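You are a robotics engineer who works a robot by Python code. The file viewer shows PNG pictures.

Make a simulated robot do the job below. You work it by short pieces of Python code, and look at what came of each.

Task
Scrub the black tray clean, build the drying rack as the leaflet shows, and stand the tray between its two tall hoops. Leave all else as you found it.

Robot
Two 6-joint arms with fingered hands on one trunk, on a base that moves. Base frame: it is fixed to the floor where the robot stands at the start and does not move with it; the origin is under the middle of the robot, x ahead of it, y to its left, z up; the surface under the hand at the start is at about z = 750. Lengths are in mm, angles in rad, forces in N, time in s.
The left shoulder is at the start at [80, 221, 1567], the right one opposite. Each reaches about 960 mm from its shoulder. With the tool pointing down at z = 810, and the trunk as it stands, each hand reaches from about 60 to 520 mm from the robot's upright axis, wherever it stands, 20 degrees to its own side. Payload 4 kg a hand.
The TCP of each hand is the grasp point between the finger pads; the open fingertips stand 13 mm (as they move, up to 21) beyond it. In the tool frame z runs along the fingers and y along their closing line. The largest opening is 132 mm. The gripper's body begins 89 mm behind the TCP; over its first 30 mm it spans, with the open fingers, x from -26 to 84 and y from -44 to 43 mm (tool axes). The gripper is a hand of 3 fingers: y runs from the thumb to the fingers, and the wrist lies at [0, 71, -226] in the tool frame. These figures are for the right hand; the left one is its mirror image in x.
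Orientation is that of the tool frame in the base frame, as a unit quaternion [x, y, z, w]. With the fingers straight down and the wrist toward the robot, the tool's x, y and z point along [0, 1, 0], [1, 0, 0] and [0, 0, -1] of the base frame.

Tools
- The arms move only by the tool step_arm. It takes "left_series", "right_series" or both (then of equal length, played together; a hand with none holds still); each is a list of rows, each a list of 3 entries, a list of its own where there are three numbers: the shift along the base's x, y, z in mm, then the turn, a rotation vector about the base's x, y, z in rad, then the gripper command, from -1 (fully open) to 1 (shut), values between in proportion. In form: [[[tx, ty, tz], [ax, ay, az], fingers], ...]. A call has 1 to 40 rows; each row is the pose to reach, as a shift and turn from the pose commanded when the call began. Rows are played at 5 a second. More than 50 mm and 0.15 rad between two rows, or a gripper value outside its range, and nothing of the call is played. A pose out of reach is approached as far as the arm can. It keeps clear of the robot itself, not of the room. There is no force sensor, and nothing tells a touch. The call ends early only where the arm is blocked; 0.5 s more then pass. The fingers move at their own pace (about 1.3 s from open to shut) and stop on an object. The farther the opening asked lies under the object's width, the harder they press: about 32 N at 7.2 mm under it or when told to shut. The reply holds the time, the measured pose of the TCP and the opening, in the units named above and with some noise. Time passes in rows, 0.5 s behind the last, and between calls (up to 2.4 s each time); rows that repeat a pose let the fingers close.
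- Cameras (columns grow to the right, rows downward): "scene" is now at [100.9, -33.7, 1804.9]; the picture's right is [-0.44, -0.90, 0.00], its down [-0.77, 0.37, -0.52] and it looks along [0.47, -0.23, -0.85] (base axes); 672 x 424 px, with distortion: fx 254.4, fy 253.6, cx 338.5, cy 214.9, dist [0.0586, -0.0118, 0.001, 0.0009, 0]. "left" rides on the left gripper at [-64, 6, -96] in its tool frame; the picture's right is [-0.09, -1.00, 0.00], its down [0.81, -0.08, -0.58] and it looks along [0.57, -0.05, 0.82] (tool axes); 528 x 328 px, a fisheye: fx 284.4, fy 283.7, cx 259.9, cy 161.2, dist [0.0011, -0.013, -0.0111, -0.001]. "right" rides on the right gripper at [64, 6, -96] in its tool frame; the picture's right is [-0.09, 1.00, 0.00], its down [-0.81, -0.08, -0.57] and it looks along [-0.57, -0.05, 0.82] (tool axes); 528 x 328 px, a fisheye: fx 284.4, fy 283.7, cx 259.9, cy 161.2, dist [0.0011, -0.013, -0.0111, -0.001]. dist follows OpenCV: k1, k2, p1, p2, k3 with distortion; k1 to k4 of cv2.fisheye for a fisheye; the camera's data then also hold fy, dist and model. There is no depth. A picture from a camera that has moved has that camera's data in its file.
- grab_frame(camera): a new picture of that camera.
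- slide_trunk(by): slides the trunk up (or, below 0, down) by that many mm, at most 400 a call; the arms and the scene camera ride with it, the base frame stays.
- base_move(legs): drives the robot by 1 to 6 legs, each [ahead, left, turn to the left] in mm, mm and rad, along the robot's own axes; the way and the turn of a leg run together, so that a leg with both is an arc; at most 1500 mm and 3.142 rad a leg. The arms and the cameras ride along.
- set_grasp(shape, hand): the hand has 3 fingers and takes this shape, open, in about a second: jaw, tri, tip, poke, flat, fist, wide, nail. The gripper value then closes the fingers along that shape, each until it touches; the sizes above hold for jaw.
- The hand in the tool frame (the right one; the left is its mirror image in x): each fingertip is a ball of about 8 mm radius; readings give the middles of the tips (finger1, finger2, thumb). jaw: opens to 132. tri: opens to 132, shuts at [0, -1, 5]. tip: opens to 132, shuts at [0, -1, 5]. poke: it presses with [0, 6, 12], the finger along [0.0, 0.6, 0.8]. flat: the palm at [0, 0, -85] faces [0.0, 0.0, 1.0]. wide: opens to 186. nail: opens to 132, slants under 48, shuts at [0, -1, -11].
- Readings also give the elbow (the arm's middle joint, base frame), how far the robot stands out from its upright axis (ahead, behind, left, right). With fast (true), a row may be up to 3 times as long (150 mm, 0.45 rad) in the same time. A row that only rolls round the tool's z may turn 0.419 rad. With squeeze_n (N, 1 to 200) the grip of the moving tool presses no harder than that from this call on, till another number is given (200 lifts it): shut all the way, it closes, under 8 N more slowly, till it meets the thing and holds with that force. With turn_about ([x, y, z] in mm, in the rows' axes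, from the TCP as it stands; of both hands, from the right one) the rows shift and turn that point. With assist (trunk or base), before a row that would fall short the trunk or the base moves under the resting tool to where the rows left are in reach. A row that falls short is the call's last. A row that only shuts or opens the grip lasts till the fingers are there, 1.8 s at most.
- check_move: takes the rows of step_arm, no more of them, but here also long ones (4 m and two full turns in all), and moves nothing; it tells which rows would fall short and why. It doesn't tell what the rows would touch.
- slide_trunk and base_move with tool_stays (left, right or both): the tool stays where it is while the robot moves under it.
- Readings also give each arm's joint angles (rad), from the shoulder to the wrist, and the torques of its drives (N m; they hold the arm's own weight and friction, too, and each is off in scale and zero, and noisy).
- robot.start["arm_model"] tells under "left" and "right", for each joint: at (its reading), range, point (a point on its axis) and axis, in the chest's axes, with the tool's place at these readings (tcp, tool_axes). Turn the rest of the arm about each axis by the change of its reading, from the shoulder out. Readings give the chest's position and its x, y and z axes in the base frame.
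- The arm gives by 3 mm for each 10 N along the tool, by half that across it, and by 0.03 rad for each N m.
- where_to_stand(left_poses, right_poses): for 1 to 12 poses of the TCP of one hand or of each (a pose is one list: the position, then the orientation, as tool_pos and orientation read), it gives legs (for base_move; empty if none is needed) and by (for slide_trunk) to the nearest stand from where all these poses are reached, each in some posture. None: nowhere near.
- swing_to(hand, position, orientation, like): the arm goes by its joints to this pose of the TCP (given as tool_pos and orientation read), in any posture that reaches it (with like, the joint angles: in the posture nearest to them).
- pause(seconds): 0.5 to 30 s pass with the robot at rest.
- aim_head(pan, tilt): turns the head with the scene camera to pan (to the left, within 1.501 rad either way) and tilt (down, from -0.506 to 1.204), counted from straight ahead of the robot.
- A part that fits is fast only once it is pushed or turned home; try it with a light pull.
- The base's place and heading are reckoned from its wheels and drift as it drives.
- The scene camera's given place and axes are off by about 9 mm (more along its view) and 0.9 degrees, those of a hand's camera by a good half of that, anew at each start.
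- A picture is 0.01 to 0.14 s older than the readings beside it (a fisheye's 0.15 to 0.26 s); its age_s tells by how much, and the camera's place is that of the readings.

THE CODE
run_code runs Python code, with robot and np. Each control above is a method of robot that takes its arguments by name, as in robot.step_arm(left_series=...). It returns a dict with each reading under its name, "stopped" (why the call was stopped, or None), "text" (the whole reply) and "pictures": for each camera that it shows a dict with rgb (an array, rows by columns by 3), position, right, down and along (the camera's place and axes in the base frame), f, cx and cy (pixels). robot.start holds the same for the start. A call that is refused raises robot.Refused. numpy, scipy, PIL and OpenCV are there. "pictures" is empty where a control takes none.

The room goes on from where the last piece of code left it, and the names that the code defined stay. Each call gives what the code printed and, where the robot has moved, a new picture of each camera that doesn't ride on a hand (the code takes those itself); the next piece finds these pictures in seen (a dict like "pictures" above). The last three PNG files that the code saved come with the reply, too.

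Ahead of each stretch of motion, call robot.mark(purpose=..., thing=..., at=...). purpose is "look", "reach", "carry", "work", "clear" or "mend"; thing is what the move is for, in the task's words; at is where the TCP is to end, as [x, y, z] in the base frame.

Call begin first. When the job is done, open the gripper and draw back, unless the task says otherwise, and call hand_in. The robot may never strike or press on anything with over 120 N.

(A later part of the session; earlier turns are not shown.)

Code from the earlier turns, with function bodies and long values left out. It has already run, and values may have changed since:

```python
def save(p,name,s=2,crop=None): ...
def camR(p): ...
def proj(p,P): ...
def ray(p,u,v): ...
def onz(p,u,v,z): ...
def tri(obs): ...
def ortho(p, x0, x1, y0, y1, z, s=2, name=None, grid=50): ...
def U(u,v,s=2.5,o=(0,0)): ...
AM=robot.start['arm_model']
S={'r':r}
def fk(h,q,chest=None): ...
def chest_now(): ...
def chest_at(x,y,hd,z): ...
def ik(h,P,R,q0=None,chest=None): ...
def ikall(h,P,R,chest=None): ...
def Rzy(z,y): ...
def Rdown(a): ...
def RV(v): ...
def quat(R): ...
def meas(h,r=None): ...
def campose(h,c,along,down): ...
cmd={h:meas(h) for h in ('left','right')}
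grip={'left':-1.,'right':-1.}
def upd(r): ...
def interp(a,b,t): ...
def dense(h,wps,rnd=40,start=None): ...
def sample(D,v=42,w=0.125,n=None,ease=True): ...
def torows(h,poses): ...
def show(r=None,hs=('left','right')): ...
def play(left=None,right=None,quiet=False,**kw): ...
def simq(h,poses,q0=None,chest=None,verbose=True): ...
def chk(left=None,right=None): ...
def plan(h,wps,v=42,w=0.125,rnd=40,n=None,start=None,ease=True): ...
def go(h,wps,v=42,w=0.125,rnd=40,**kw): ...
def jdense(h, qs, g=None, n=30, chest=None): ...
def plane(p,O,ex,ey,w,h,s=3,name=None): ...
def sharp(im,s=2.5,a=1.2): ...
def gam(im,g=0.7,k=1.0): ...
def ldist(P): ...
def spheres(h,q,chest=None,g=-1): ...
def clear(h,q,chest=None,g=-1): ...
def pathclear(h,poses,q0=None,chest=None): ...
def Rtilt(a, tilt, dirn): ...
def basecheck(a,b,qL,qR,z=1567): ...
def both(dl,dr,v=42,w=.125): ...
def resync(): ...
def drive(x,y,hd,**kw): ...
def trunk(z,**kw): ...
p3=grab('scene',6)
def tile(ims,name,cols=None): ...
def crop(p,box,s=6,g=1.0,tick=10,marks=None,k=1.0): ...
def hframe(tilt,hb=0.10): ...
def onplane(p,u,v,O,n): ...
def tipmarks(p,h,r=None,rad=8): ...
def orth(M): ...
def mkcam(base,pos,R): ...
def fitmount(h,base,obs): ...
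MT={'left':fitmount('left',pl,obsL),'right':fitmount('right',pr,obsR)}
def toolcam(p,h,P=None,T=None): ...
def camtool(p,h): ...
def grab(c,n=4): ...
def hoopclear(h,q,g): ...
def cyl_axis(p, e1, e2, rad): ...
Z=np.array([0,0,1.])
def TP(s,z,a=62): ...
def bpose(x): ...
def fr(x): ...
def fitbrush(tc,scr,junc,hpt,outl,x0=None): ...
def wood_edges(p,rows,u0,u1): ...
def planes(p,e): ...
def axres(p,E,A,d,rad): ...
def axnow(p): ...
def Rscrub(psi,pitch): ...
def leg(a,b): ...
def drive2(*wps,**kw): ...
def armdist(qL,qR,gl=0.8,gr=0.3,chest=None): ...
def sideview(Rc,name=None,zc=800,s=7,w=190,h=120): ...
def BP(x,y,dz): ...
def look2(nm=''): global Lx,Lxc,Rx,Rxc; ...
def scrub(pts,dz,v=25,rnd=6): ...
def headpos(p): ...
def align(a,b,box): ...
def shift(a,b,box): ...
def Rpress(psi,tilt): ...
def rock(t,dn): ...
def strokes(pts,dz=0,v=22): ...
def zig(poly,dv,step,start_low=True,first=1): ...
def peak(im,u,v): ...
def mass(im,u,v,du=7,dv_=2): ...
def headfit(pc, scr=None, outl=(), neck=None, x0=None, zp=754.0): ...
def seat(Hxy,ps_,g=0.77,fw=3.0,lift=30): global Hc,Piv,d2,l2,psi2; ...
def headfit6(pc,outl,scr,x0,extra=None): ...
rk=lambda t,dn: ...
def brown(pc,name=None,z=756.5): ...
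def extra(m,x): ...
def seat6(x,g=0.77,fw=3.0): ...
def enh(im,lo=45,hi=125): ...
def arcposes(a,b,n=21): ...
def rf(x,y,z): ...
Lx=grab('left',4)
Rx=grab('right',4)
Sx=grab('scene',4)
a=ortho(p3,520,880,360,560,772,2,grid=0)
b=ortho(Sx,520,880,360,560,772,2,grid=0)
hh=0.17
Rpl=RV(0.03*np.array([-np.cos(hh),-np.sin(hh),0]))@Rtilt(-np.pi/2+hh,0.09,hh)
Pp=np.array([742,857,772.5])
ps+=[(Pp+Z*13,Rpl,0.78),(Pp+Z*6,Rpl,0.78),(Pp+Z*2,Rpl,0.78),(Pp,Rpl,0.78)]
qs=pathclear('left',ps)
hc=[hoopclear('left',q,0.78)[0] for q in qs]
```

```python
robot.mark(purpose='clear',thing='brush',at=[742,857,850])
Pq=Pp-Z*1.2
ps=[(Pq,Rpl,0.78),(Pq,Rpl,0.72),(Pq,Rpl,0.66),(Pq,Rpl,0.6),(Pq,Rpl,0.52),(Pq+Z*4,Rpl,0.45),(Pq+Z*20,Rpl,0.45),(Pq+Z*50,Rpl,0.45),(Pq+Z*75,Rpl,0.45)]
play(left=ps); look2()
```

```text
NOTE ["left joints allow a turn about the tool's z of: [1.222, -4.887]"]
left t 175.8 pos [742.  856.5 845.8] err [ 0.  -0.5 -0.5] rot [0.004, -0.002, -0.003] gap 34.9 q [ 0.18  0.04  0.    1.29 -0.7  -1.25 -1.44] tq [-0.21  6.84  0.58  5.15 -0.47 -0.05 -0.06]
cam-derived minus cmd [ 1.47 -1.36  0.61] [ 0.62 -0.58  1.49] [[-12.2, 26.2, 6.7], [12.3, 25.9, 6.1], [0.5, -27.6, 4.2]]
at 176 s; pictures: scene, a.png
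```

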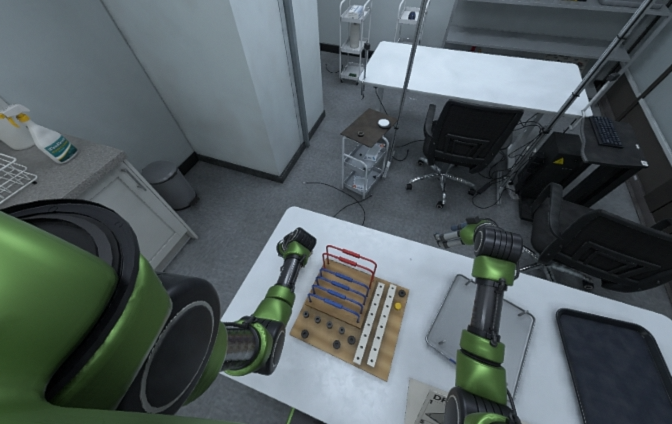

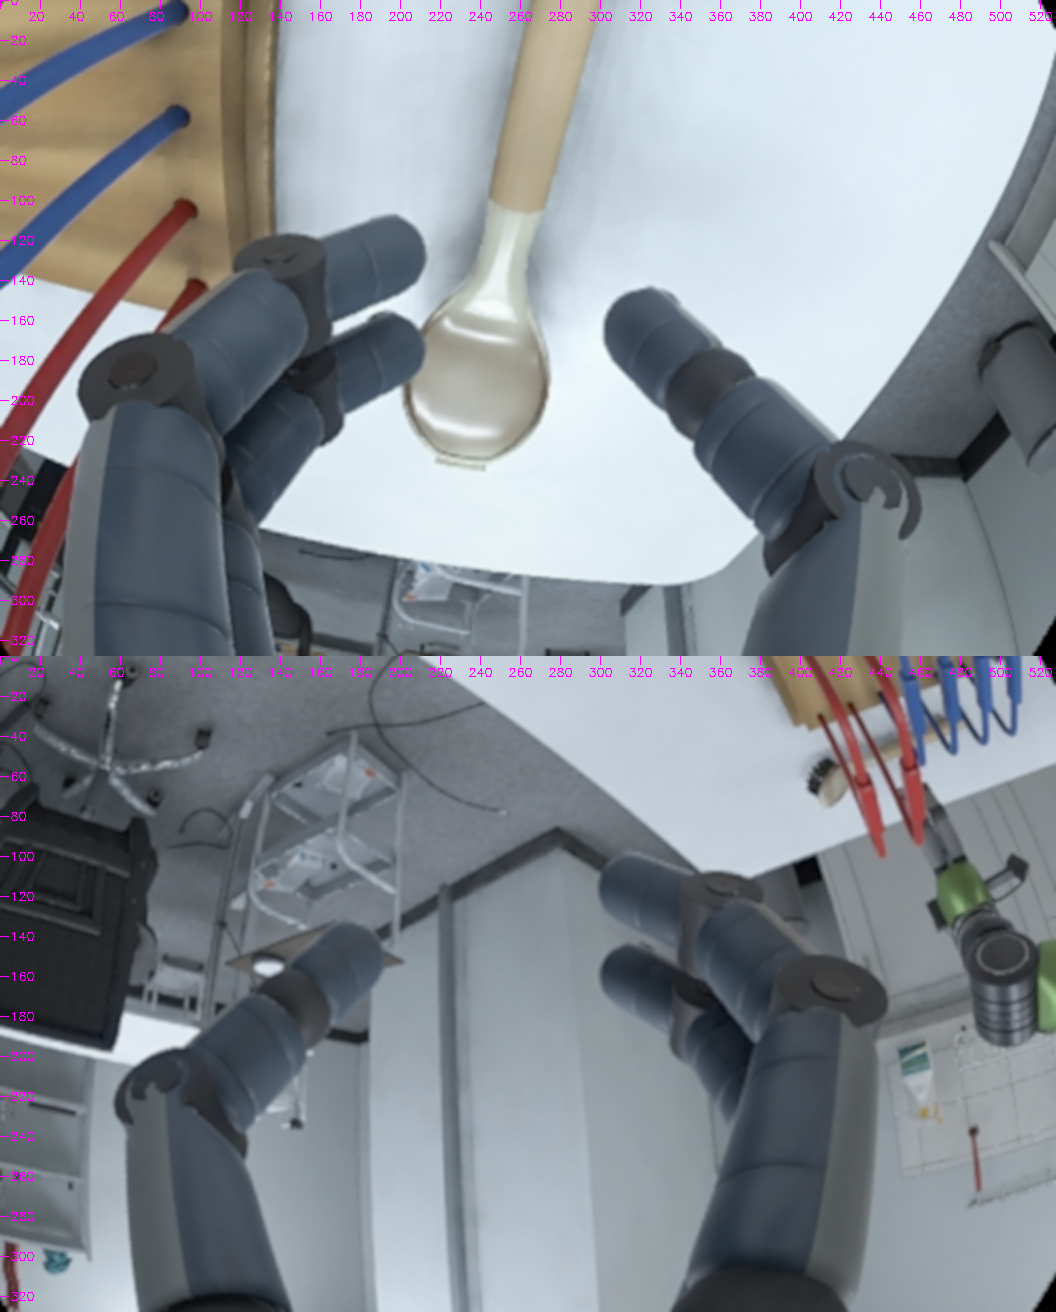

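```python
print(AM['left']['range'],AM['left']['point'],AM['left']['tcp'])
import time
T_={'cap':((779,416,772),None),'knobF':((845,420,768),None),'knobL':((540,705,768),None),'spL':((600,738,778),0.0),'spR':((607,587,778),0.0),'rail':((700,455,775),0.04),
'stub':((705,137,772),None),'FL':((722,237,782),None),'FR':((692,37,782),None),'BL':((1002,190,782),None),'BR':((964,-10,782),None),'rL':((860,212,800),-0.17),'rR':((826,12,800),-0.17)}
def test(st,z,yaws=(-0.6,-0.3,0,0.3),tilt=0.1):
    c=chest_at(*st,z); out={}
    for k,(P,y) in T_.items():
        best=None
        for yy in ([y] if y is not None else yaws):
            q,e=ik('left',np.array(P,float),Rtilt(yy-np.pi/2,tilt,yy),[0,0.3,0,1.0,-0.6,-1.3,-1.3],c)
            cl=clear('left',q,c,0.6)['leaf']; sc=(-round(e),min(cl,60))
            if best is None or sc>best[0]: best=(sc,yy,round(e),round(cl))
        out[k]=best[2:]+(best[1],)
    return out
t0=time.time()
for st in [(385,200,0.1),(385,150,0.0),(385,250,-0.2),(370,300,-0.3),(385,100,0.1)]:
    for z in (1567,1500,1430):
        o=test(st,z); print(st,z,' '.join('%s:%d/%d'%(k,v[0],v[1]) for k,v in o.items() if v[0]>0 or v[1]<50))
print(time.time()-t0)
```

```text
[[-1.8675, 1.8675], [-1.15192, 2.16421], [0.0, 0.0], [0.03491, 2.56563], [-2.86234, 2.86234], [-2.00713, 2.00713], [-3.00197, 3.00197]] [[77.2, 221.7, 103.8], [77.3, 221.7, 0.1], [80.4, 220.1, -112.3], [120.7, 198.0, -373.5], [206.6, 150.9, -435.3], [405.1, 41.8, -487.9], [360.3, 41.8, -541.6]] [335.0, 41.7, -713.7]
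(385, 200, 0.1) 1567 stub:0/47 FR:11/-13 BL:66/200 BR:121/182 rR:61/119
(385, 200, 0.1) 1500 stub:0/14 FL:0/2 FR:0/41 BL:27/190 BR:84/157 rR:28/125
(385, 200, 0.1) 1430 knobF:0/47 stub:0/-50 FL:0/-19 FR:0/-22 BR:51/141 rL:0/15
(385, 150, 0.0) 1567 FL:0/42 FR:0/20 BL:40/205 BR:86/182 rR:30/128
(385, 150, 0.0) 1500 cap:0/34 rail:0/35 stub:0/-3 FL:0/-1 FR:0/20 BR:49/162 rL:0/49
(385, 150, 0.0) 1430 cap:0/21 knobF:0/10 knobL:0/31 spL:0/32 spR:0/39 rail:0/27 stub:0/-46 FL:0/-25 FR:0/-47 BR:16/151 rL:0/-8 rR:0/38
(385, 250, -0.2) 1567 FR:10/-11 BL:41/223 BR:103/200 rR:52/128
(385, 250, -0.2) 1500 stub:0/27 FL:0/24 FR:0/41 BL:2/217 BR:67/178 rR:19/134
(385, 250, -0.2) 1430 knobL:0/18 spL:0/26 stub:0/-26 FL:0/10 FR:0/-19 BR:34/165 rL:0/37
(370, 300, -0.3) 1567 stub:0/30 FR:27/-7 BL:51/226 BR:119/204 rR:68/127
(370, 300, -0.3) 1500 stub:0/42 FL:0/36 FR:0/-12 BL:12/218 BR:82/182 rR:35/131
(370, 300, -0.3) 1430 knobL:0/30 spL:0/42 stub:0/-16 FL:0/21 FR:0/11 BR:50/167 rR:6/121
(385, 100, 0.1) 1567 cap:0/49 rail:0/35 stub:0/39 FL:0/40 FR:0/41 BL:42/196 BR:80/173 rR:20/130
(385, 100, 0.1) 1500 cap:0/11 knobF:0/41 spR:0/47 rail:0/14 stub:0/-9 FL:0/-2 FR:0/7 BL:2/192 BR:42/154 rL:0/38
(385, 100, 0.1) 1430 cap:0/-7 knobF:0/-16 knobL:0/38 spL:0/37 spR:0/27 rail:0/4 stub:0/-38 FL:0/-27 FR:0/-39 BR:9/144 rL:0/-20 rR:0/17
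40.830188035964966
at 176 s; pictures: none, as the robot has not moved
```

```python
t0=time.time()
for st in [(390,110,-0.25),(390,60,-0.25),(390,130,-0.4),(395,40,-0.1),(390,160,-0.55),(390,80,-0.45)]:
    for z in (1580,1545):
        o=test(st,z,yaws=(-0.9,-0.5,-0.1,0.3)); print(st,z,' '.join('%s:%d/%d(%.1f)'%(k,v[0],v[1],v[2]) for k,v in o.items() if v[0]>0 or v[1]<50))
print(time.time()-t0)
```

```text
(390, 110, -0.25) 1580 rail:0/36(0.0) FR:0/41(0.3) BR:34/192(-0.9)
(390, 110, -0.25) 1545 cap:0/29(-0.9) spR:0/28(0.0) rail:0/21(0.0) stub:0/25(0.3) FL:0/27(-0.1) FR:0/37(0.3) BR:12/183(-0.9)
(390, 60, -0.25) 1580 spR:0/48(0.0) rail:0/37(0.0) stub:0/41(0.3) FL:0/45(0.3) FR:0/41(0.3) BR:17/189(-0.9)
(390, 60, -0.25) 1545 cap:0/28(0.3) spR:0/23(0.0) rail:0/23(0.0) stub:0/22(0.3) FL:0/30(0.3) FR:0/27(0.3)
(390, 130, -0.4) 1580 knobL:34/110(0.3) spL:13/144(0.0) rail:0/39(0.0) FR:0/41(0.3) BR:22/199(-0.9)
(390, 130, -0.4) 1545 cap:0/32(-0.9) knobL:34/80(0.3) spL:12/107(0.0) spR:0/29(0.0) rail:0/25(0.0) stub:0/31(0.3) FL:0/34(-0.1) FR:0/41(0.3)
(395, 40, -0.1) 1580 rail:0/33(0.0) stub:0/36(0.3) FL:0/42(0.3) FR:0/38(0.3) BL:2/213(-0.9) BR:27/182(-0.9)
(395, 40, -0.1) 1545 cap:0/26(0.3) spR:0/25(0.0) rail:0/19(0.0) stub:0/21(0.3) FL:0/27(0.3) FR:0/26(0.3) BR:5/174(-0.9)
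(390, 160, -0.55) 1580 knobL:81/111(0.3) spL:62/144(0.0) spR:32/59(0.0) rail:0/44(0.0) FR:0/41(0.3) BR:15/206(-0.9)
(390, 160, -0.55) 1545 cap:0/36(-0.5) knobL:81/82(0.3) spL:62/108(0.0) spR:32/37(0.0) rail:0/31(0.0) stub:0/40(0.3) FL:0/41(-0.1) FR:0/41(0.3)
(390, 80, -0.45) 1580 knobL:57/132(0.3) spL:36/178(0.0) spR:15/53(0.0) rail:0/47(0.0) stub:0/48(0.3) FR:0/41(0.3)
(390, 80, -0.45) 1545 cap:0/32(0.3) knobL:57/92(0.3) spL:36/128(0.0) spR:15/29(0.0) rail:0/32(0.0) stub:0/28(0.3) FL:0/36(0.3) FR:0/33(0.3)
27.37921905517578
at 176 s; pictures: none, as the robot has not moved
```

```python
ST=(390,70,-0.25); cN=chest_at(*ST,1580)
def Ry(yaw,tilt=0.1): return Rtilt(yaw-np.pi/2,tilt,yaw)
qT,e=ik('left',np.array([705,430,975.]),Ry(0.0,0.1),[0.9,0,0,1.8,-0.6,-1.7,-1.3],cN); print(qT,e)
PT,RT,_=fk('left',qT); print(PT)
ps=plan('left',[(np.array([720,865,930.]),None,0.42),(PT,RT,0.4)],v=42,rnd=60)
qs=pathclear('left',ps); print([hoopclear('left',q,0.4)[0] for q in qs])
A=arcposes(S['r']['robot x, y, heading'],ST); print(A[::5])
m={}
for s in A:
    c=chest_at(*s,1580)
    for h,q in (('left',qT),('right',S['r']['right_joint angles'])):
        for k,v in clear(h,q,c,0.4).items(): m[h+k]=int(min(m.get(h+k,1e9),v))
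print(m); print([fk('left',qT,chest_at(*s,1580))[0].round() for s in A[::5]])
```

```text
[ 0.8  -0.54  0.    2.11 -0.59 -1.15 -1.96] 3.6741653699129915e-13
[479.09 903.89 961.28]
left rows 9 worst err 0.0 max jump 0.18 end [ 0.8  -0.54  0.    2.11 -0.59 -1.15 -1.96] min [ 0.2  -0.54  0.    1.38 -0.68 -1.42 -1.96] max [ 0.8   0.02  0.    2.11 -0.59 -1.15 -1.49]
  clear {'leaf': 366, 'red': 44, 'blue': 38}
[60, 73, 99, 119, 146, 178, 212, 241, 254]
[[307.9  462.     0.09]
 [340.9  366.99   0.01]
 [365.7  269.51  -0.08]
 [382.1  170.27  -0.16]
 [390.    70.    -0.25]]
{'leftleaf': 137, 'leftred': 82, 'leftblue': 76, 'rightleaf': 143, 'rightred': 204, 'rightblue': 293}
[array([484., 907., 975.]), array([555., 795., 975.]), array([615., 678., 975.]), array([665., 556., 975.]), array([705., 430., 975.])]
at 176 s; pictures: none, as the robot has not moved
```

```python
robot.mark(purpose='reach',thing='yellow cap',at=[705,430,975])
play(left=ps); trunk(1581); drive(*ST); look2(); Sx=grab('scene',4); save(Sx,'b.png',2.5); print(cmd)
```

```text
NOTE ["left hand out of reach, approached as far as the arm can: row 7 (row 7: the arm would meet the robot's body; short by 9.0 mm and 0.0 rad)", "left joints allow a turn about the tool's z of: [0.0, -1.047]"]
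left t 177.9 pos [534.5 894.7 955.6] err [55.41 -9.19 -5.68] rot [-0.011, 0.003, -0.042] gap 37.6 q [ 0.59 -0.45  0.    2.04 -0.63 -1.28 -1.83] tq [-0.28  0.42  0.61  5.3  -0.56  0.27 -0.04]
chest [308.4, 462.1, 1580.7] None
base [388.3, 58.4, -0.263] None t 181.9 chest [389.7, 56.0, 1578.6]
cam-derived minus cmd [ 1.02  0.96 -1.48] [ 0.17 -0.66  1.21] [[-12.2, 26.6, 6.2], [12.3, 27.4, 6.5], [1.0, -28.1, 3.8]]
{'left': (array([752.7, 385.2, 970.7]), array([[ 0.99, -0.06,  0.09],
       [-0.06, -1.  , -0.01],
       [ 0.09,  0.  , -1.  ]])), 'right': (array([ 949.3, -241.8, 1125.1]), array([[-0.66, -0.6 ,  0.45],
       [-0.49,  0.8 ,  0.34],
       [-0.57,  0.01, -0.82]]))}
at 182 s; pictures: scene, a.png, b.png
```

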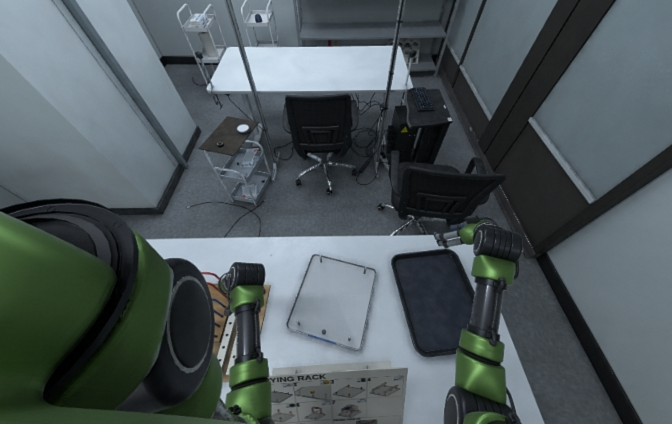

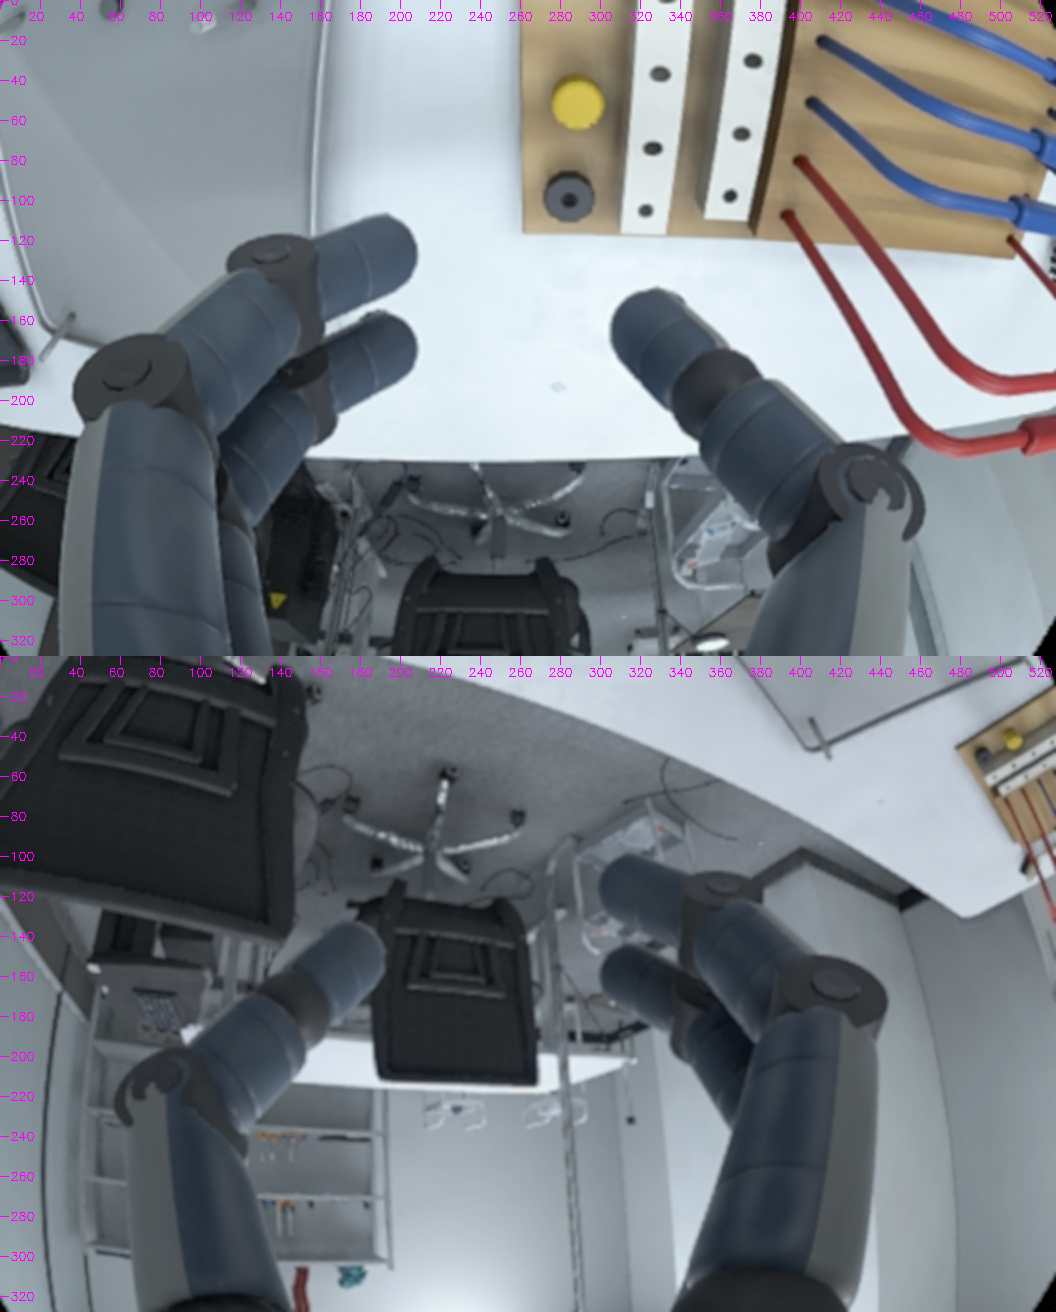

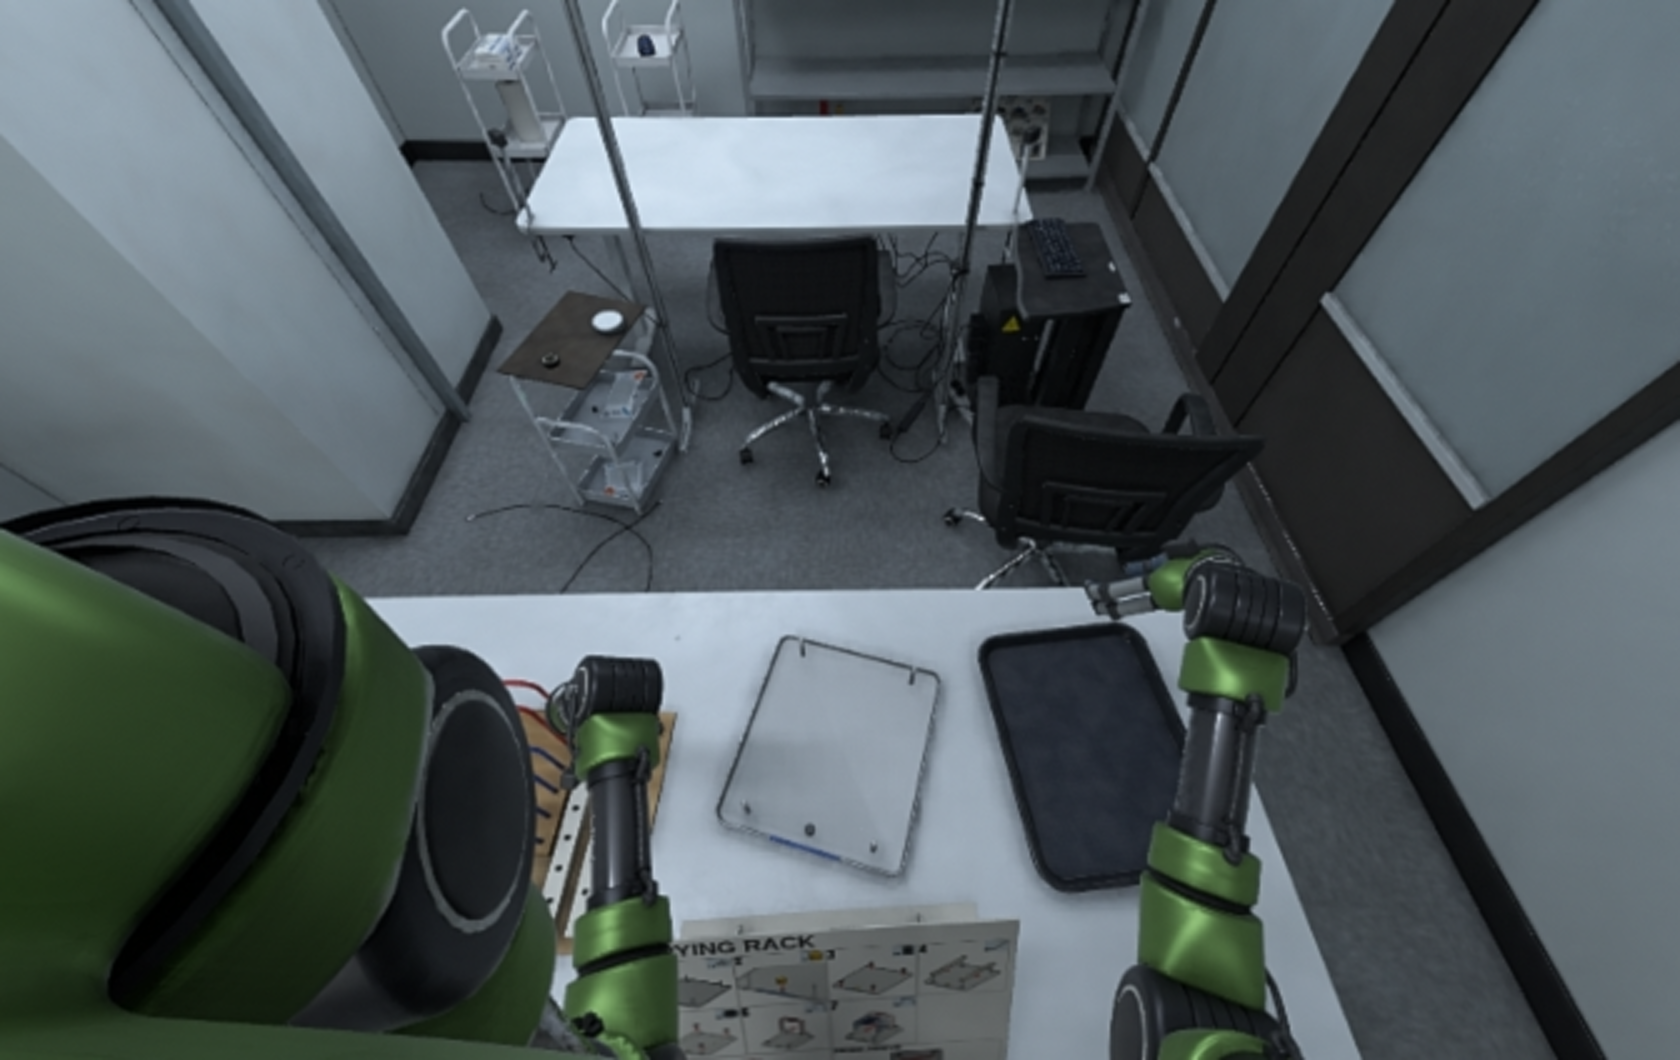

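```python
_play0=play
class Short(Exception): pass
def play(left=None,right=None,quiet=False,**kw):
    ser={h:list(x) for h,x in (('left',left),('right',right)) if x}
    n=max(len(x) for x in ser.values())
    for h in ser: ser[h]+=[ser[h][-1]]*(n-len(ser[h]))
    k=int(np.ceil(n/40)); m=int(np.ceil(n/k))
    for i in range(0,n,m):
        r=upd(robot.step_arm(**{h+'_series':torows(h,ser[h][i:i+m]) for h in ser},**kw))
        for h in ser:
            p,R,g=ser[h][i:i+m][-1]; cmd[h]=(p,R); grip[h]=g
        extra=[l for l in r['text'].split('\n') if not any(l.startswith(x) for x in ('t:','left_','right_','trunk tr','robot x','stands out','chest','head pan','left joints allow','right joints allow'))]
        if extra: print('NOTE',extra)
        if r['stopped'] or 'out of reach' in r['text']:
            show(r,ser.keys())
            for h in ser: cmd[h]=meas(h)
            raise Short(str(r['stopped']))
    if not quiet: show(r,ser.keys())
    return r
def reach(h,poses):
    r=robot.check_move(**{h+'_series':torows(h,poses)}); return r['text']
for k,(P,y) in T_.items():
    for yy,tl in ([(y,0.1)] if y is not None else [(0.2,0.1),(-0.5,0.2)]):
        P=np.array(P,float); R=Ry(yy,tl); q,e=ik('left',P,R,[0,0.3,0,1.0,-0.6,-1.3,-1.3])
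        print(k,yy,q,round(e),int(clear('left',q,None,.6)['leaf']),reach('left',[(P+Z*110,R,0.4),(P,R,0.4)])[:260].replace('\n',' | '))
```

```text
cap 0.2 [ 0.62 -0.13  0.    1.17 -0.83 -1.   -1.24] 0 51 every row is in reach | left fingertips at the last pose, as now bent (base frame): [[772.0, 389.0, 763.0], [796.0, 393.0, 766.0], [773.0, 445.0, 766.0]]
cap -0.5 [ 0.86 -0.23  0.    1.25 -0.48 -0.35 -2.2 ] 0 44 every row is in reach | left fingertips at the last pose, as now bent (base frame): [[756.0, 399.0, 762.0], [776.0, 387.0, 767.0], [792.0, 442.0, 766.0]]
knobF 0.2 [ 0.56  0.06  0.    0.95 -0.84 -1.02 -1.17] 0 90 every row is in reach | left fingertips at the last pose, as now bent (base frame): [[838.0, 393.0, 759.0], [862.0, 397.0, 762.0], [839.0, 449.0, 762.0]]
knobF -0.5 [ 0.74 -0.07  0.    1.09 -0.64 -0.4  -1.96] 0 56 every row is in reach | left fingertips at the last pose, as now bent (base frame): [[822.0, 403.0, 758.0], [842.0, 391.0, 763.0], [858.0, 446.0, 762.0]]
knobL 0.2 [ 1.81  0.24  0.    0.7  -0.28 -0.25 -2.63] 0 123 left hand would fall short: row 1, 2 (row 1: the arm would meet the robot's body; short by 387.0 mm and 0.262 rad; another posture of the arm reaches the last pose; with assist the robot looks for a place from which the rows are in reach) | left fingertips at th
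knobL -0.5 [ 1.86  0.4   0.    0.46 -2.25  0.47 -1.19] 30 170 left hand would fall short: row 1, 2 (row 1: the arm would meet the robot's body; short by 390.0 mm and 0.454 rad; the last pose is in reach with the trunk moved by -50.0 mm; with assist the robot looks for a place from which the rows are in reach) | left finger
spL 0.0 [ 1.7   0.4   0.    0.49 -0.05 -0.18 -2.93] 0 171 every row is in reach | left fingertips at the last pose, as now bent (base frame): [[588.0, 713.0, 769.0], [612.0, 712.0, 772.0], [600.0, 768.0, 772.0]]
spR 0.0 [ 1.61 -0.12  0.    1.18 -0.2  -0.37 -2.72] 0 47 left hand would fall short: row 1, 2 (row 1: the arm would meet the robot's body; short by 257.0 mm and 0.052 rad; another posture of the arm reaches the last pose; with assist the robot looks for a place from which the rows are in reach) | left fingertips at th
rail 0.04 [ 0.97 -0.28  0.    1.31 -0.83 -0.67 -1.62] 0 36 left hand would fall short: row 1, 2 (row 1: the arm would meet the robot's body; short by 108.0 mm and 0.087 rad; another posture of the arm reaches the last pose; with assist the robot looks for a place from which the rows are in reach) | left fingertips at th
stub 0.2 [-0.55 -0.15  0.    1.19 -0.41 -1.62 -0.41] 0 35 left hand would fall short: row 1, 2 (row 1: the arm would meet the robot's body; short by 265.0 mm and 0.244 rad; another posture of the arm reaches the last pose; with assist the robot looks for a place from which the rows are in reach) | left fingertips at th
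stub -0.5 [-0.69 -0.31  0.    1.31 -0.74 -1.28 -0.72] 0 0 left hand would fall short: row 1, 2 (row 1: the arm would meet the robot's body; short by 266.0 mm and 0.454 rad; another posture of the arm reaches the last pose; with assist the robot looks for a place from which the rows are in reach) | left fingertips at th
FL 0.2 [-0.16 -0.28  0.    1.34 -0.6  -1.47 -0.72] 0 40 left hand would fall short: row 1, 2 (row 1: the arm would meet the robot's body; short by 168.0 mm and 0.244 rad; another posture of the arm reaches the last pose; with assist the robot looks for a place from which the rows are in reach) | left fingertips at th
FL -0.5 [-0.14 -0.44  0.    1.43 -0.89 -0.93 -1.06] 0 9 left hand would fall short: row 1, 2 (row 1: the arm would meet the robot's body; short by 169.0 mm and 0.454 rad; another posture of the arm reaches the last pose; with assist the robot looks for a place from which the rows are in reach) | left fingertips at th
FR 0.2 [-0.79  0.03  0.    1.04 -0.28 -1.72 -0.22] 0 34 left hand would fall short: row 1, 2 (row 1: the arm would meet the robot's body; short by 359.0 mm and 0.262 rad; another posture of the arm reaches the last pose; with assist the robot looks for a place from which the rows are in reach) | left fingertips at th
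FR -0.5 [-0.94 -0.13  0.    1.19 -0.63 -1.47 -0.59] 0 -25 left hand would fall short: row 1, 2 (row 1: the arm would meet the robot's body; short by 361.0 mm and 0.454 rad; another posture of the arm reaches the last pose; with assist the robot looks for a place from which the rows are in reach) | left fingertips at th
BL 0.2 [-0.    0.59  0.    0.21 -0.72 -1.12 -0.64] 25 241 left hand would fall short: row 2 (row 2: the arm is stretched; short by 42.0 mm and 0.0 rad; the last pose is in reach with the trunk moved by -150.0 mm; with assist the robot looks for a place from which the rows are in reach) | left fingertips at the last pos
BL -0.5 [ 0.02  0.38  0.    0.53 -0.97 -0.78 -1.08] 0 177 every row is in reach | left fingertips at the last pose, as now bent (base frame): [[979.0, 173.0, 772.0], [999.0, 161.0, 777.0], [1015.0, 216.0, 776.0]]
BR 0.2 [-0.38  0.63  0.    0.21 -0.52 -1.22 -0.42] 53 210 left hand would fall short: row 2 (row 2: the arm is stretched; short by 100.0 mm and 0.0 rad; the last pose is in reach with the trunk moved by -200.0 mm; with assist the robot looks for a place from which the rows are in reach) | left fingertips at the last po
BR -0.5 [-0.41  0.58  0.    0.21 -0.93 -0.92 -0.69] 21 183 left hand would fall short: row 2 (row 2: the arm is stretched; short by 32.0 mm and 0.0 rad; the last pose is in reach with the trunk moved by -150.0 mm; with assist the robot looks for a place from which the rows are in reach) | left fingertips at the last pos
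rL -0.17 [-0.07 -0.03  0.    1.17 -0.74 -1.27 -1.1 ] 0 74 every row is in reach | left fingertips at the last pose, as now bent (base frame): [[843.0, 189.0, 791.0], [867.0, 184.0, 794.0], [864.0, 241.0, 794.0]]
rR -0.17 [-0.58  0.24  0.    0.83 -0.58 -1.5  -0.69] 0 94 left hand would fall short: row 1, 2 (row 1: the arm would meet the robot's body; short by 379.0 mm and 0.122 rad; another posture of the arm reaches the last pose; with assist the robot looks for a place from which the rows are in reach) | left fingertips at th
at 182 s; pictures: scene
```

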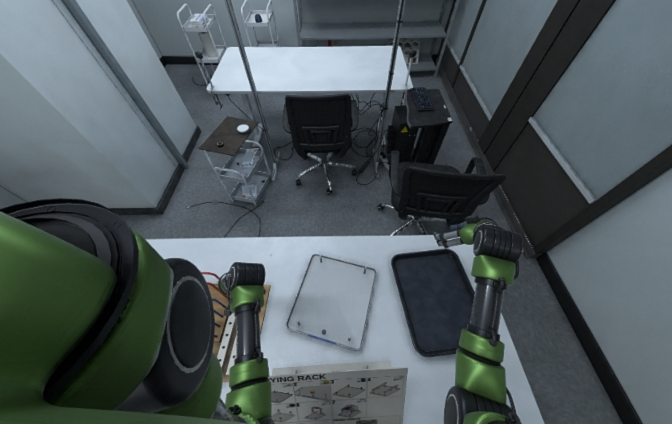

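```python
import re
qn=np.array(S['r']['left_joint angles']); print(qn)
def chkq(qs,h='left',g=0.4):
    P0,R0,_=fk(h,S['r'][h+'_joint angles']); dp=cmd[h][0]-P0; dR=cmd[h][1]@R0.T
    poses=[(fk(h,q)[0]+dp,dR@fk(h,q)[1],g) for q in qs]
    t=reach(h,poses); m=re.search(r'\(row (\d+): ([^;]*);',t)
    return (int(m.group(1))-1,m.group(2)) if m else (None,t[:22])
for q1 in (-0.9,-0.55,-0.2,0.2,0.6,1.0,1.3,1.6,1.8):
    line=[]
    for q4 in (1.2,1.8):
        a=np.array([0.59,0.1,0,1.5,-0.63,-1.28,-1.5]); b=np.array([q1,0.1,0,q4,-0.63,-1.28,-1.5])
        qs=[qn+(a-qn)*t for t in (0.33,.66,1)]+[a+(b-a)*t for t in np.linspace(0.12,1,8)]+[b+np.array([0,-s,0,0,0,0,0]) for s in np.arange(0.04,0.9,0.04)]
        i,w=chkq(qs); line.append((None if i is None else (i,round(qs[i][1],2)),w))
    print(q1,line)
```

```text
[ 0.59 -0.45  0.    2.04 -0.63 -1.28 -1.83]
-0.9 [(None, 'every row is in reach\n'), (None, 'every row is in reach\n')]
-0.55 [(None, 'every row is in reach\n'), (None, 'every row is in reach\n')]
-0.2 [(None, 'every row is in reach\n'), (None, 'every row is in reach\n')]
0.2 [(None, 'every row is in reach\n'), (None, 'every row is in reach\n')]
0.6 [((24, np.float64(-0.46)), "the arm would meet the robot's body"), ((24, np.float64(-0.46)), "the arm would meet the robot's body")]
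1.0 [((25, np.float64(-0.5)), "the arm would meet the robot's body"), ((25, np.float64(-0.5)), "the arm would meet the robot's body")]
1.3 [((28, np.float64(-0.62)), "the arm would meet the robot's body"), (None, 'every row is in reach\n')]
1.6 [(None, 'every row is in reach\n'), (None, 'every row is in reach\n')]
1.8 [(None, 'every row is in reach\n'), (None, 'every row is in reach\n')]
at 182 s; pictures: scene
```

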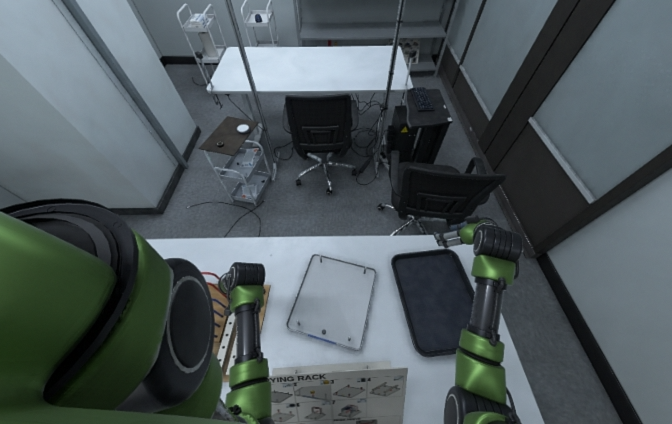

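```python
tile([crop(Lx,(250,20,400,125),7,1,10),crop(Sx,(280,245,385,360),7,1,10)],'a.png')
ortho(Lxc,680,900,360,580,772,4,'b.png',grid=20)
def Rview(hd,pitch):  # right hand: camera looks toward heading hd, pitch below the horizontal
    return Rtilt(hd+np.pi/2,np.pi/2-0.61-pitch,hd)
for hd in (1.2,1.35,1.45):
    Rv=Rview(hd,0.3); Pv=np.array([800,-280,865.])-Rv@MT['right']['p']
    q,e=ik('right',Pv,Rv); print(hd,Pv,q,e,clear('right',q,None,-0.6))
```

```text
1.2 [ 854.16 -175.96  823.49] [-0.09  0.03  0.    1.12  0.48 -0.38 -2.99] 38.853080308575905 {'leaf': np.float64(77.4571376806112), 'red': np.float64(653.2067896714777), 'blue': np.float64(653.2674861876231)}
1.35 [ 838.   -169.03  823.49] [-0.12  0.    0.    1.17  0.42 -0.45 -2.99] 56.526478256829556 {'leaf': np.float64(74.28314674307605), 'red': np.float64(644.8053528479543), 'blue': np.float64(644.8053528479543)}
1.45 [ 826.73 -165.79  823.49] [-0.15 -0.01  0.    1.21  0.38 -0.5  -2.99] 68.9305040428652 {'leaf': np.float64(72.04265318401558), 'red': np.float64(639.9584270354924), 'blue': np.float64(639.8798241824973)}
at 182 s; pictures: b.png
```

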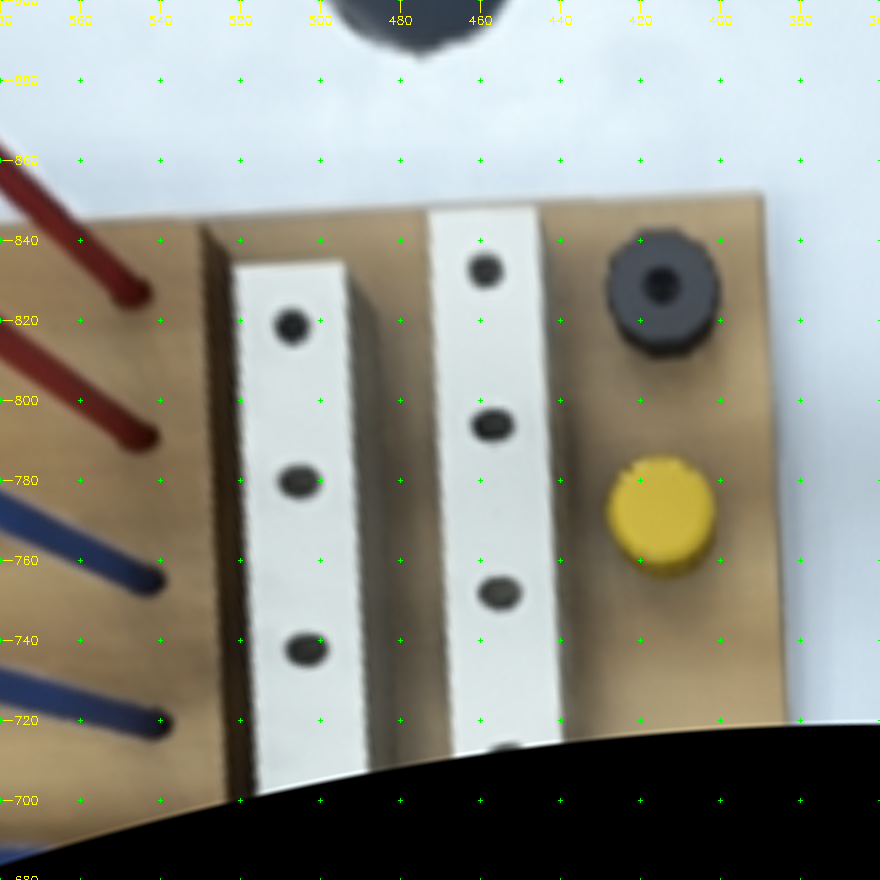

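```python
PO={'FL':(716,237),'FR':(686,37),'BL':(996,190),'BR':(958,-10),'stub':(700,137)}
qr0=np.array(S['r']['right_joint angles']); print(qr0)
for C in ([820,-270,870.],[860,-290,880.]):
  for hd in (1.35,1.5):
    for roll in (-0.5,-0.9,-1.3,0.5,0.9,1.3):
        R0=Rview(hd,0.28); al=R0@MT['right']['R'][2]; Rv=RV(al*roll)@R0; Pv=np.array(C)-Rv@MT['right']['p']
        q,e=ik('right',Pv,Rv,qr0)
        if e<1:
            pc=toolcam(Rx,'right',Pv,Rv); uv=[proj(pc,[*PO[k],800])[0].round().tolist() for k in PO]
            print(C,hd,roll,Pv.round(),q,int(clear('right',q,None,-0.6)['leaf']),'low',int((lambda s:(s[:,2]-s[:,3]).min())(spheres('right',q,None,-0.6))),uv)
```

```text
[-0.05  0.1   0.    1.88 -0.1  -1.1  -2.2 ]
[820, -270, 870.0] 1.35 -0.5 [ 860. -158.  835.] [ 0.07  0.09  0.    0.81 -1.22  0.77 -1.72] 84 low 790 [[367.0, 248.0], [430.0, 245.0], [220.0, 184.0], [202.0, 145.0], [393.0, 247.0]]
[820, -270, 870.0] 1.35 -0.9 [ 860. -157.  838.] [ 0.12  0.32  0.    0.21 -0.93  1.26 -2.42] 96 low 776 [[325.0, 283.0], [384.0, 304.0], [214.0, 167.0], [213.0, 124.0], [348.0, 292.0]]
[820, -270, 870.0] 1.5 -0.5 [ 843. -153.  835.] [ 0.11  0.12  0.    0.77 -1.37  0.92 -1.67] 96 low 790 [[327.0, 234.0], [390.0, 233.0], [182.0, 165.0], [166.0, 125.0], [353.0, 234.0]]
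[860, -290, 880.0] 1.35 -0.5 [ 900. -178.  845.] [ 0.08  0.22  0.    0.67 -1.22  0.78 -1.72] 102 low 800 [[385.0, 251.0], [451.0, 248.0], [245.0, 191.0], [243.0, 157.0], [413.0, 250.0]]
[860, -290, 880.0] 1.5 -0.5 [ 883. -173.  845.] [ 0.12  0.25  0.    0.62 -1.36  0.93 -1.69] 111 low 800 [[345.0, 237.0], [411.0, 238.0], [207.0, 172.0], [206.0, 138.0], [373.0, 238.0]]
at 182 s; pictures: none, as the robot has not moved
```

```python
res=[]
for C in ([740,-290,860.],[800,-280,860.],[880,-290,860.],[960,-290,860.]):
  for hd in (0.9,1.1,1.3):
    for pitch in (0.25,0.45):
      for roll in (-0.3,0,0.3,0.6):
        R0=Rview(hd,pitch); al=R0@MT['right']['R'][2]; Rv=RV(al*roll)@R0; Pv=np.array(C)-Rv@MT['right']['p']
        q,e=ik('right',Pv,Rv,qr0)
        if e<1 and q[5]<-0.25 and q[6]>-2.92 and q[3]>0.3:
            pc=toolcam(Rx,'right',Pv,Rv); uv=np.array([proj(pc,[*PO[k],800])[0] for k in PO])
            print(C,hd,pitch,roll,Pv.round(),q,int(clear('right',q,None,-0.6)['leaf']),'low',int((lambda s:(s[:,2]-s[:,3]).min())(spheres('right',q,None,-0.6))),uv.round().astype(int).tolist())
```

```text
[740, -290, 860.0] 0.9 0.25 0.6 [ 820. -203.  822.] [ 0.16  0.14  0.    0.9   0.61 -0.7  -2.72] 112 low 775 [[443, 45], [448, 7], [335, 150], [287, 168], [446, 30]]
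[740, -290, 860.0] 0.9 0.45 0.3 [ 816. -212.  800.] [ 0.04  0.04  0.    1.03  0.26 -0.48 -2.59] 91 low 770 [[487, 147], [502, 110], [356, 225], [304, 229], [494, 133]]
[740, -290, 860.0] 0.9 0.45 0.6 [ 814. -211.  799.] [ 0.09  0.16  0.    0.88  0.27 -0.68 -2.45] 104 low 754 [[473, 81], [476, 41], [370, 194], [322, 213], [475, 65]]
[740, -290, 860.0] 1.1 0.45 0.6 [ 797. -197.  799.] [ 0.08  0.16  0.    0.88  0.36 -0.73 -2.69] 103 low 754 [[438, 125], [445, 86], [326, 231], [277, 247], [441, 109]]
[740, -290, 860.0] 1.3 0.45 0.6 [ 777. -188.  799.] [ 0.06  0.16  0.    0.88  0.42 -0.8  -2.91] 102 low 754 [[398, 167], [409, 129], [279, 265], [229, 277], [403, 152]]
[800, -280, 860.0] 0.9 0.25 0.3 [ 882. -194.  823.] [ 0.04  0.19  0.    0.84  0.71 -0.42 -2.92] 101 low 792 [[495, 88], [523, 43], [359, 160], [316, 156], [507, 70]]
[800, -280, 860.0] 0.9 0.25 0.6 [ 880. -193.  822.] [ 0.08  0.35  0.    0.59  0.66 -0.58 -2.73] 128 low 775 [[463, 22], [476, -29], [354, 131], [312, 140], [469, 1]]
[800, -280, 860.0] 0.9 0.45 0.3 [ 876. -202.  800.] [-0.03  0.22  0.    0.8   0.2  -0.41 -2.48] 96 low 770 [[512, 127], [536, 77], [379, 211], [336, 209], [523, 107]]
[800, -280, 860.0] 0.9 0.45 0.6 [ 874. -201.  799.] [ 0.02  0.39  0.    0.53  0.28 -0.55 -2.41] 128 low 754 [[491, 54], [499, 0], [389, 174], [347, 184], [495, 32]]
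[800, -280, 860.0] 1.1 0.45 0.3 [ 859. -188.  800.] [-0.02  0.22  0.    0.8   0.44 -0.47 -2.88] 96 low 770 [[468, 161], [499, 114], [327, 235], [284, 230], [481, 142]]
[800, -280, 860.0] 1.1 0.45 0.6 [ 857. -187.  799.] [ 0.01  0.4   0.    0.52  0.39 -0.6  -2.68] 129 low 754 [[459, 100], [474, 45], [346, 212], [303, 220], [466, 78]]
[800, -280, 860.0] 1.3 0.45 0.6 [ 837. -178.  799.] [-0.    0.4   0.    0.51  0.46 -0.66 -2.91] 128 low 754 [[421, 143], [442, 90], [300, 247], [257, 252], [430, 122]]
at 182 s; pictures: none, as the robot has not moved
```

```python
R0=Rview(1.05,0.33); al=R0@MT['right']['R'][2]; Rv=RV(al*0.5)@R0; Pv=np.array([765,-285,885.])-Rv@MT['right']['p']
dr=dense('right',[(Pv,Rv,-0.8)])
Pcap=np.array([773,415,768.])
dl=dense('left',[(Pcap+np.array([-4,0,52]),Ry(0.2,0.0),0.3)])
ps=both(dl,dr,v=42)
qsl=pathclear('left',ps['left']); qsr=pathclear('right',ps['right']); print(Pv,(lambda s:(s[:,2]-s[:,3]).min())(spheres('right',qsr[-1],None,-0.8)))
pc=toolcam(Rx,'right',Pv,Rv); print([proj(pc,[*PO[k],800])[0].round() for k in PO])
r=chk(**ps)
```

```text
left rows 9 worst err 0.0 max jump 0.09 end [ 0.62 -0.18  0.    1.38 -0.75 -1.2  -1.44] min [ 0.58 -0.43  0.    1.38 -0.75 -1.29 -1.8 ] max [ 0.62 -0.18  0.    2.   -0.65 -1.2  -1.44]
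  clear {'leaf': 64, 'red': 66, 'blue': 64}
right rows 9 worst err 0.0 max jump 0.15 end [ 0.08  0.12  0.    1.02  0.49 -0.74 -2.75] min [-0.04  0.02  0.    1.02 -0.06 -1.08 -2.75] max [ 0.08  0.12  0.    1.84  0.49 -0.74 -2.22]
  clear {'leaf': 107, 'red': 670, 'blue': 670}
[ 830.11 -190.14  837.64] 794.0324508397764
[array([434.,  88.]), array([444.,  39.]), array([314., 183.]), array([263., 186.]), array([439.,  69.])]
every row is in reach
left fingertips at the last pose, as now bent (base frame): [[762.0, 388.0, 812.0], [785.0, 392.0, 812.0], [763.0, 444.0, 814.0]]
right fingertips at the last pose, as now bent (base frame): [[798.0, -172.0, 843.0], [815.0, -161.0, 855.0], [852.0, -205.0, 820.0]]
at 182 s; pictures: scene
```

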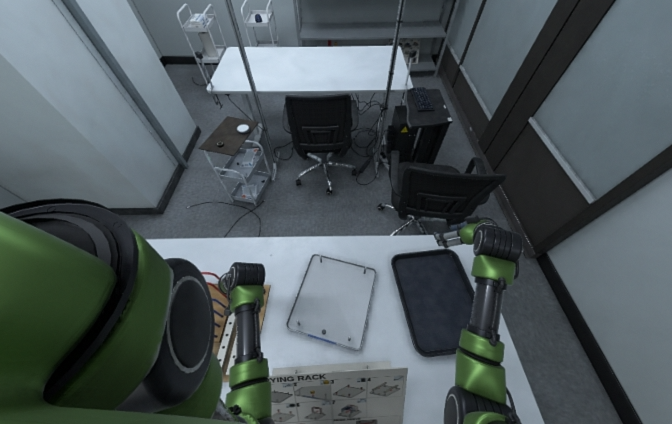

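```python
dl=dense('left',[(Pcap+np.array([-2,-4,55]),Ry(1.05,0.0),0.35)])
ps=both(dl,dr,v=42)
qsl=pathclear('left',ps['left']); print(ik('left',Pcap,Ry(1.05,0),qsl[-1]))
t=robot.check_move(**{h+'_series':torows(h,ps[h]) for h in ps})['text']; print(t[:200])
if t.startswith('every'):
    robot.mark(purpose='reach',thing='yellow cap',at=[771,411,823])
    Lhi=Lxc
    play(**ps); look2()
```

```text
left rows 11 worst err 0.0 max jump 0.11 end [ 0.65 -0.03  0.    1.25 -0.53 -1.68 -0.84] min [ 0.56 -0.42  0.    1.25 -0.69 -1.68 -1.76] max [ 0.65 -0.03  0.    2.01 -0.53 -1.33 -0.84]
  clear {'leaf': 81, 'red': 76, 'blue': 86}
(array([ 0.66,  0.08,  0.  ,  0.92, -0.54, -1.49, -0.74]), np.float64(1.3656929293989537e-13))
every row is in reach
left fingertips at the last pose, as now bent (base frame): [[788.0, 389.0, 815.0], [800.0, 409.0, 815.0], [746.0, 427.0, 817.0]]
right fingertips at the last pose, as now bent (
left t 184.6 pos [769.6 412.8 821.1] err [-1.4  1.8 -1.9] rot [-0.0, -0.007, -0.0] gap 41.2 q [ 0.66 -0.04  0.    1.25 -0.53 -1.66 -0.84] tq [ 0.2   5.76  0.63  4.19 -0.36 -0.2  -0.04]
right t 184.6 pos [ 828.  -189.3  839.4] err [-2.11  0.84  1.76] rot [-0.001, 0.004, 0.002] gap 121.5 q [ 0.08  0.11  0.    1.04  0.49 -0.75 -2.74] tq [-1.35 10.85  0.51  7.13  0.24  0.3   0.12]
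cam-derived minus cmd [ 1.95  1.29 -2.7 ] [-1.95  1.15  1.68] [[-12.3, 28.9, 5.3], [12.7, 29.3, 5.5], [0.0, -30.1, 4.7]]
at 185 s; pictures: scene, a.png
```

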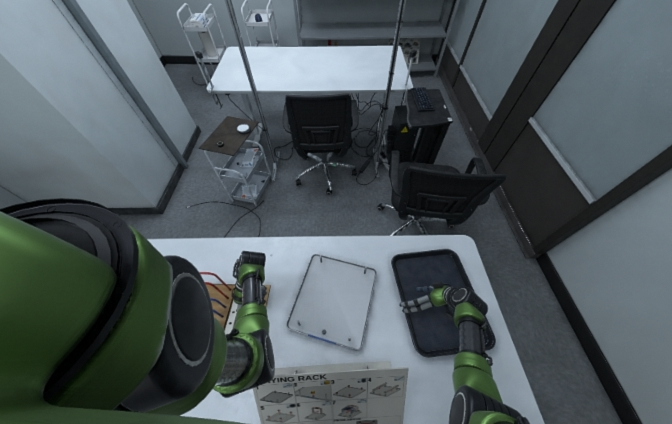

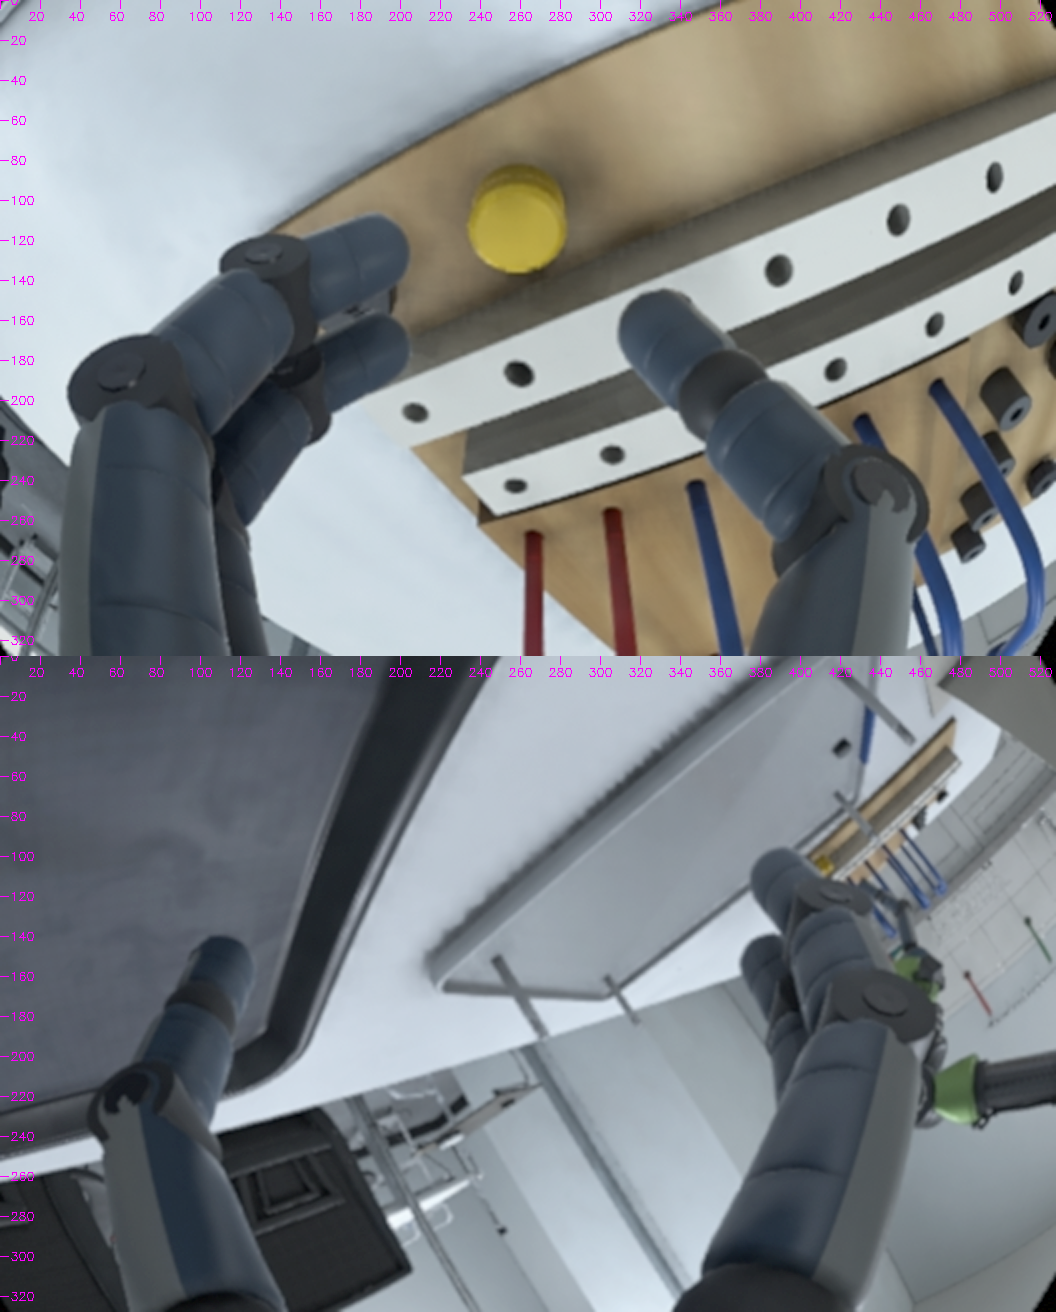

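```python
Lc1=Lxc; Rc1=toolcam(grab('right',12),'right',*camtool(Rx,'right'))
tile([crop(Lhi,(260,20,420,125),6,1,10),crop(Lc1,(190,70,350,175),6,1,10),crop(Lc1,(180,165,340,280),6,1,10),crop(Lc1,(368,70,528,290),4,1,10)],'a.png',2)
tile([crop(Rc1,(390,0,490,110),8,1,10),crop(Rc1,(225,130,335,210),8,1,10)],'b.png')
```

```text
at 185 s; pictures: a.png, b.png
```

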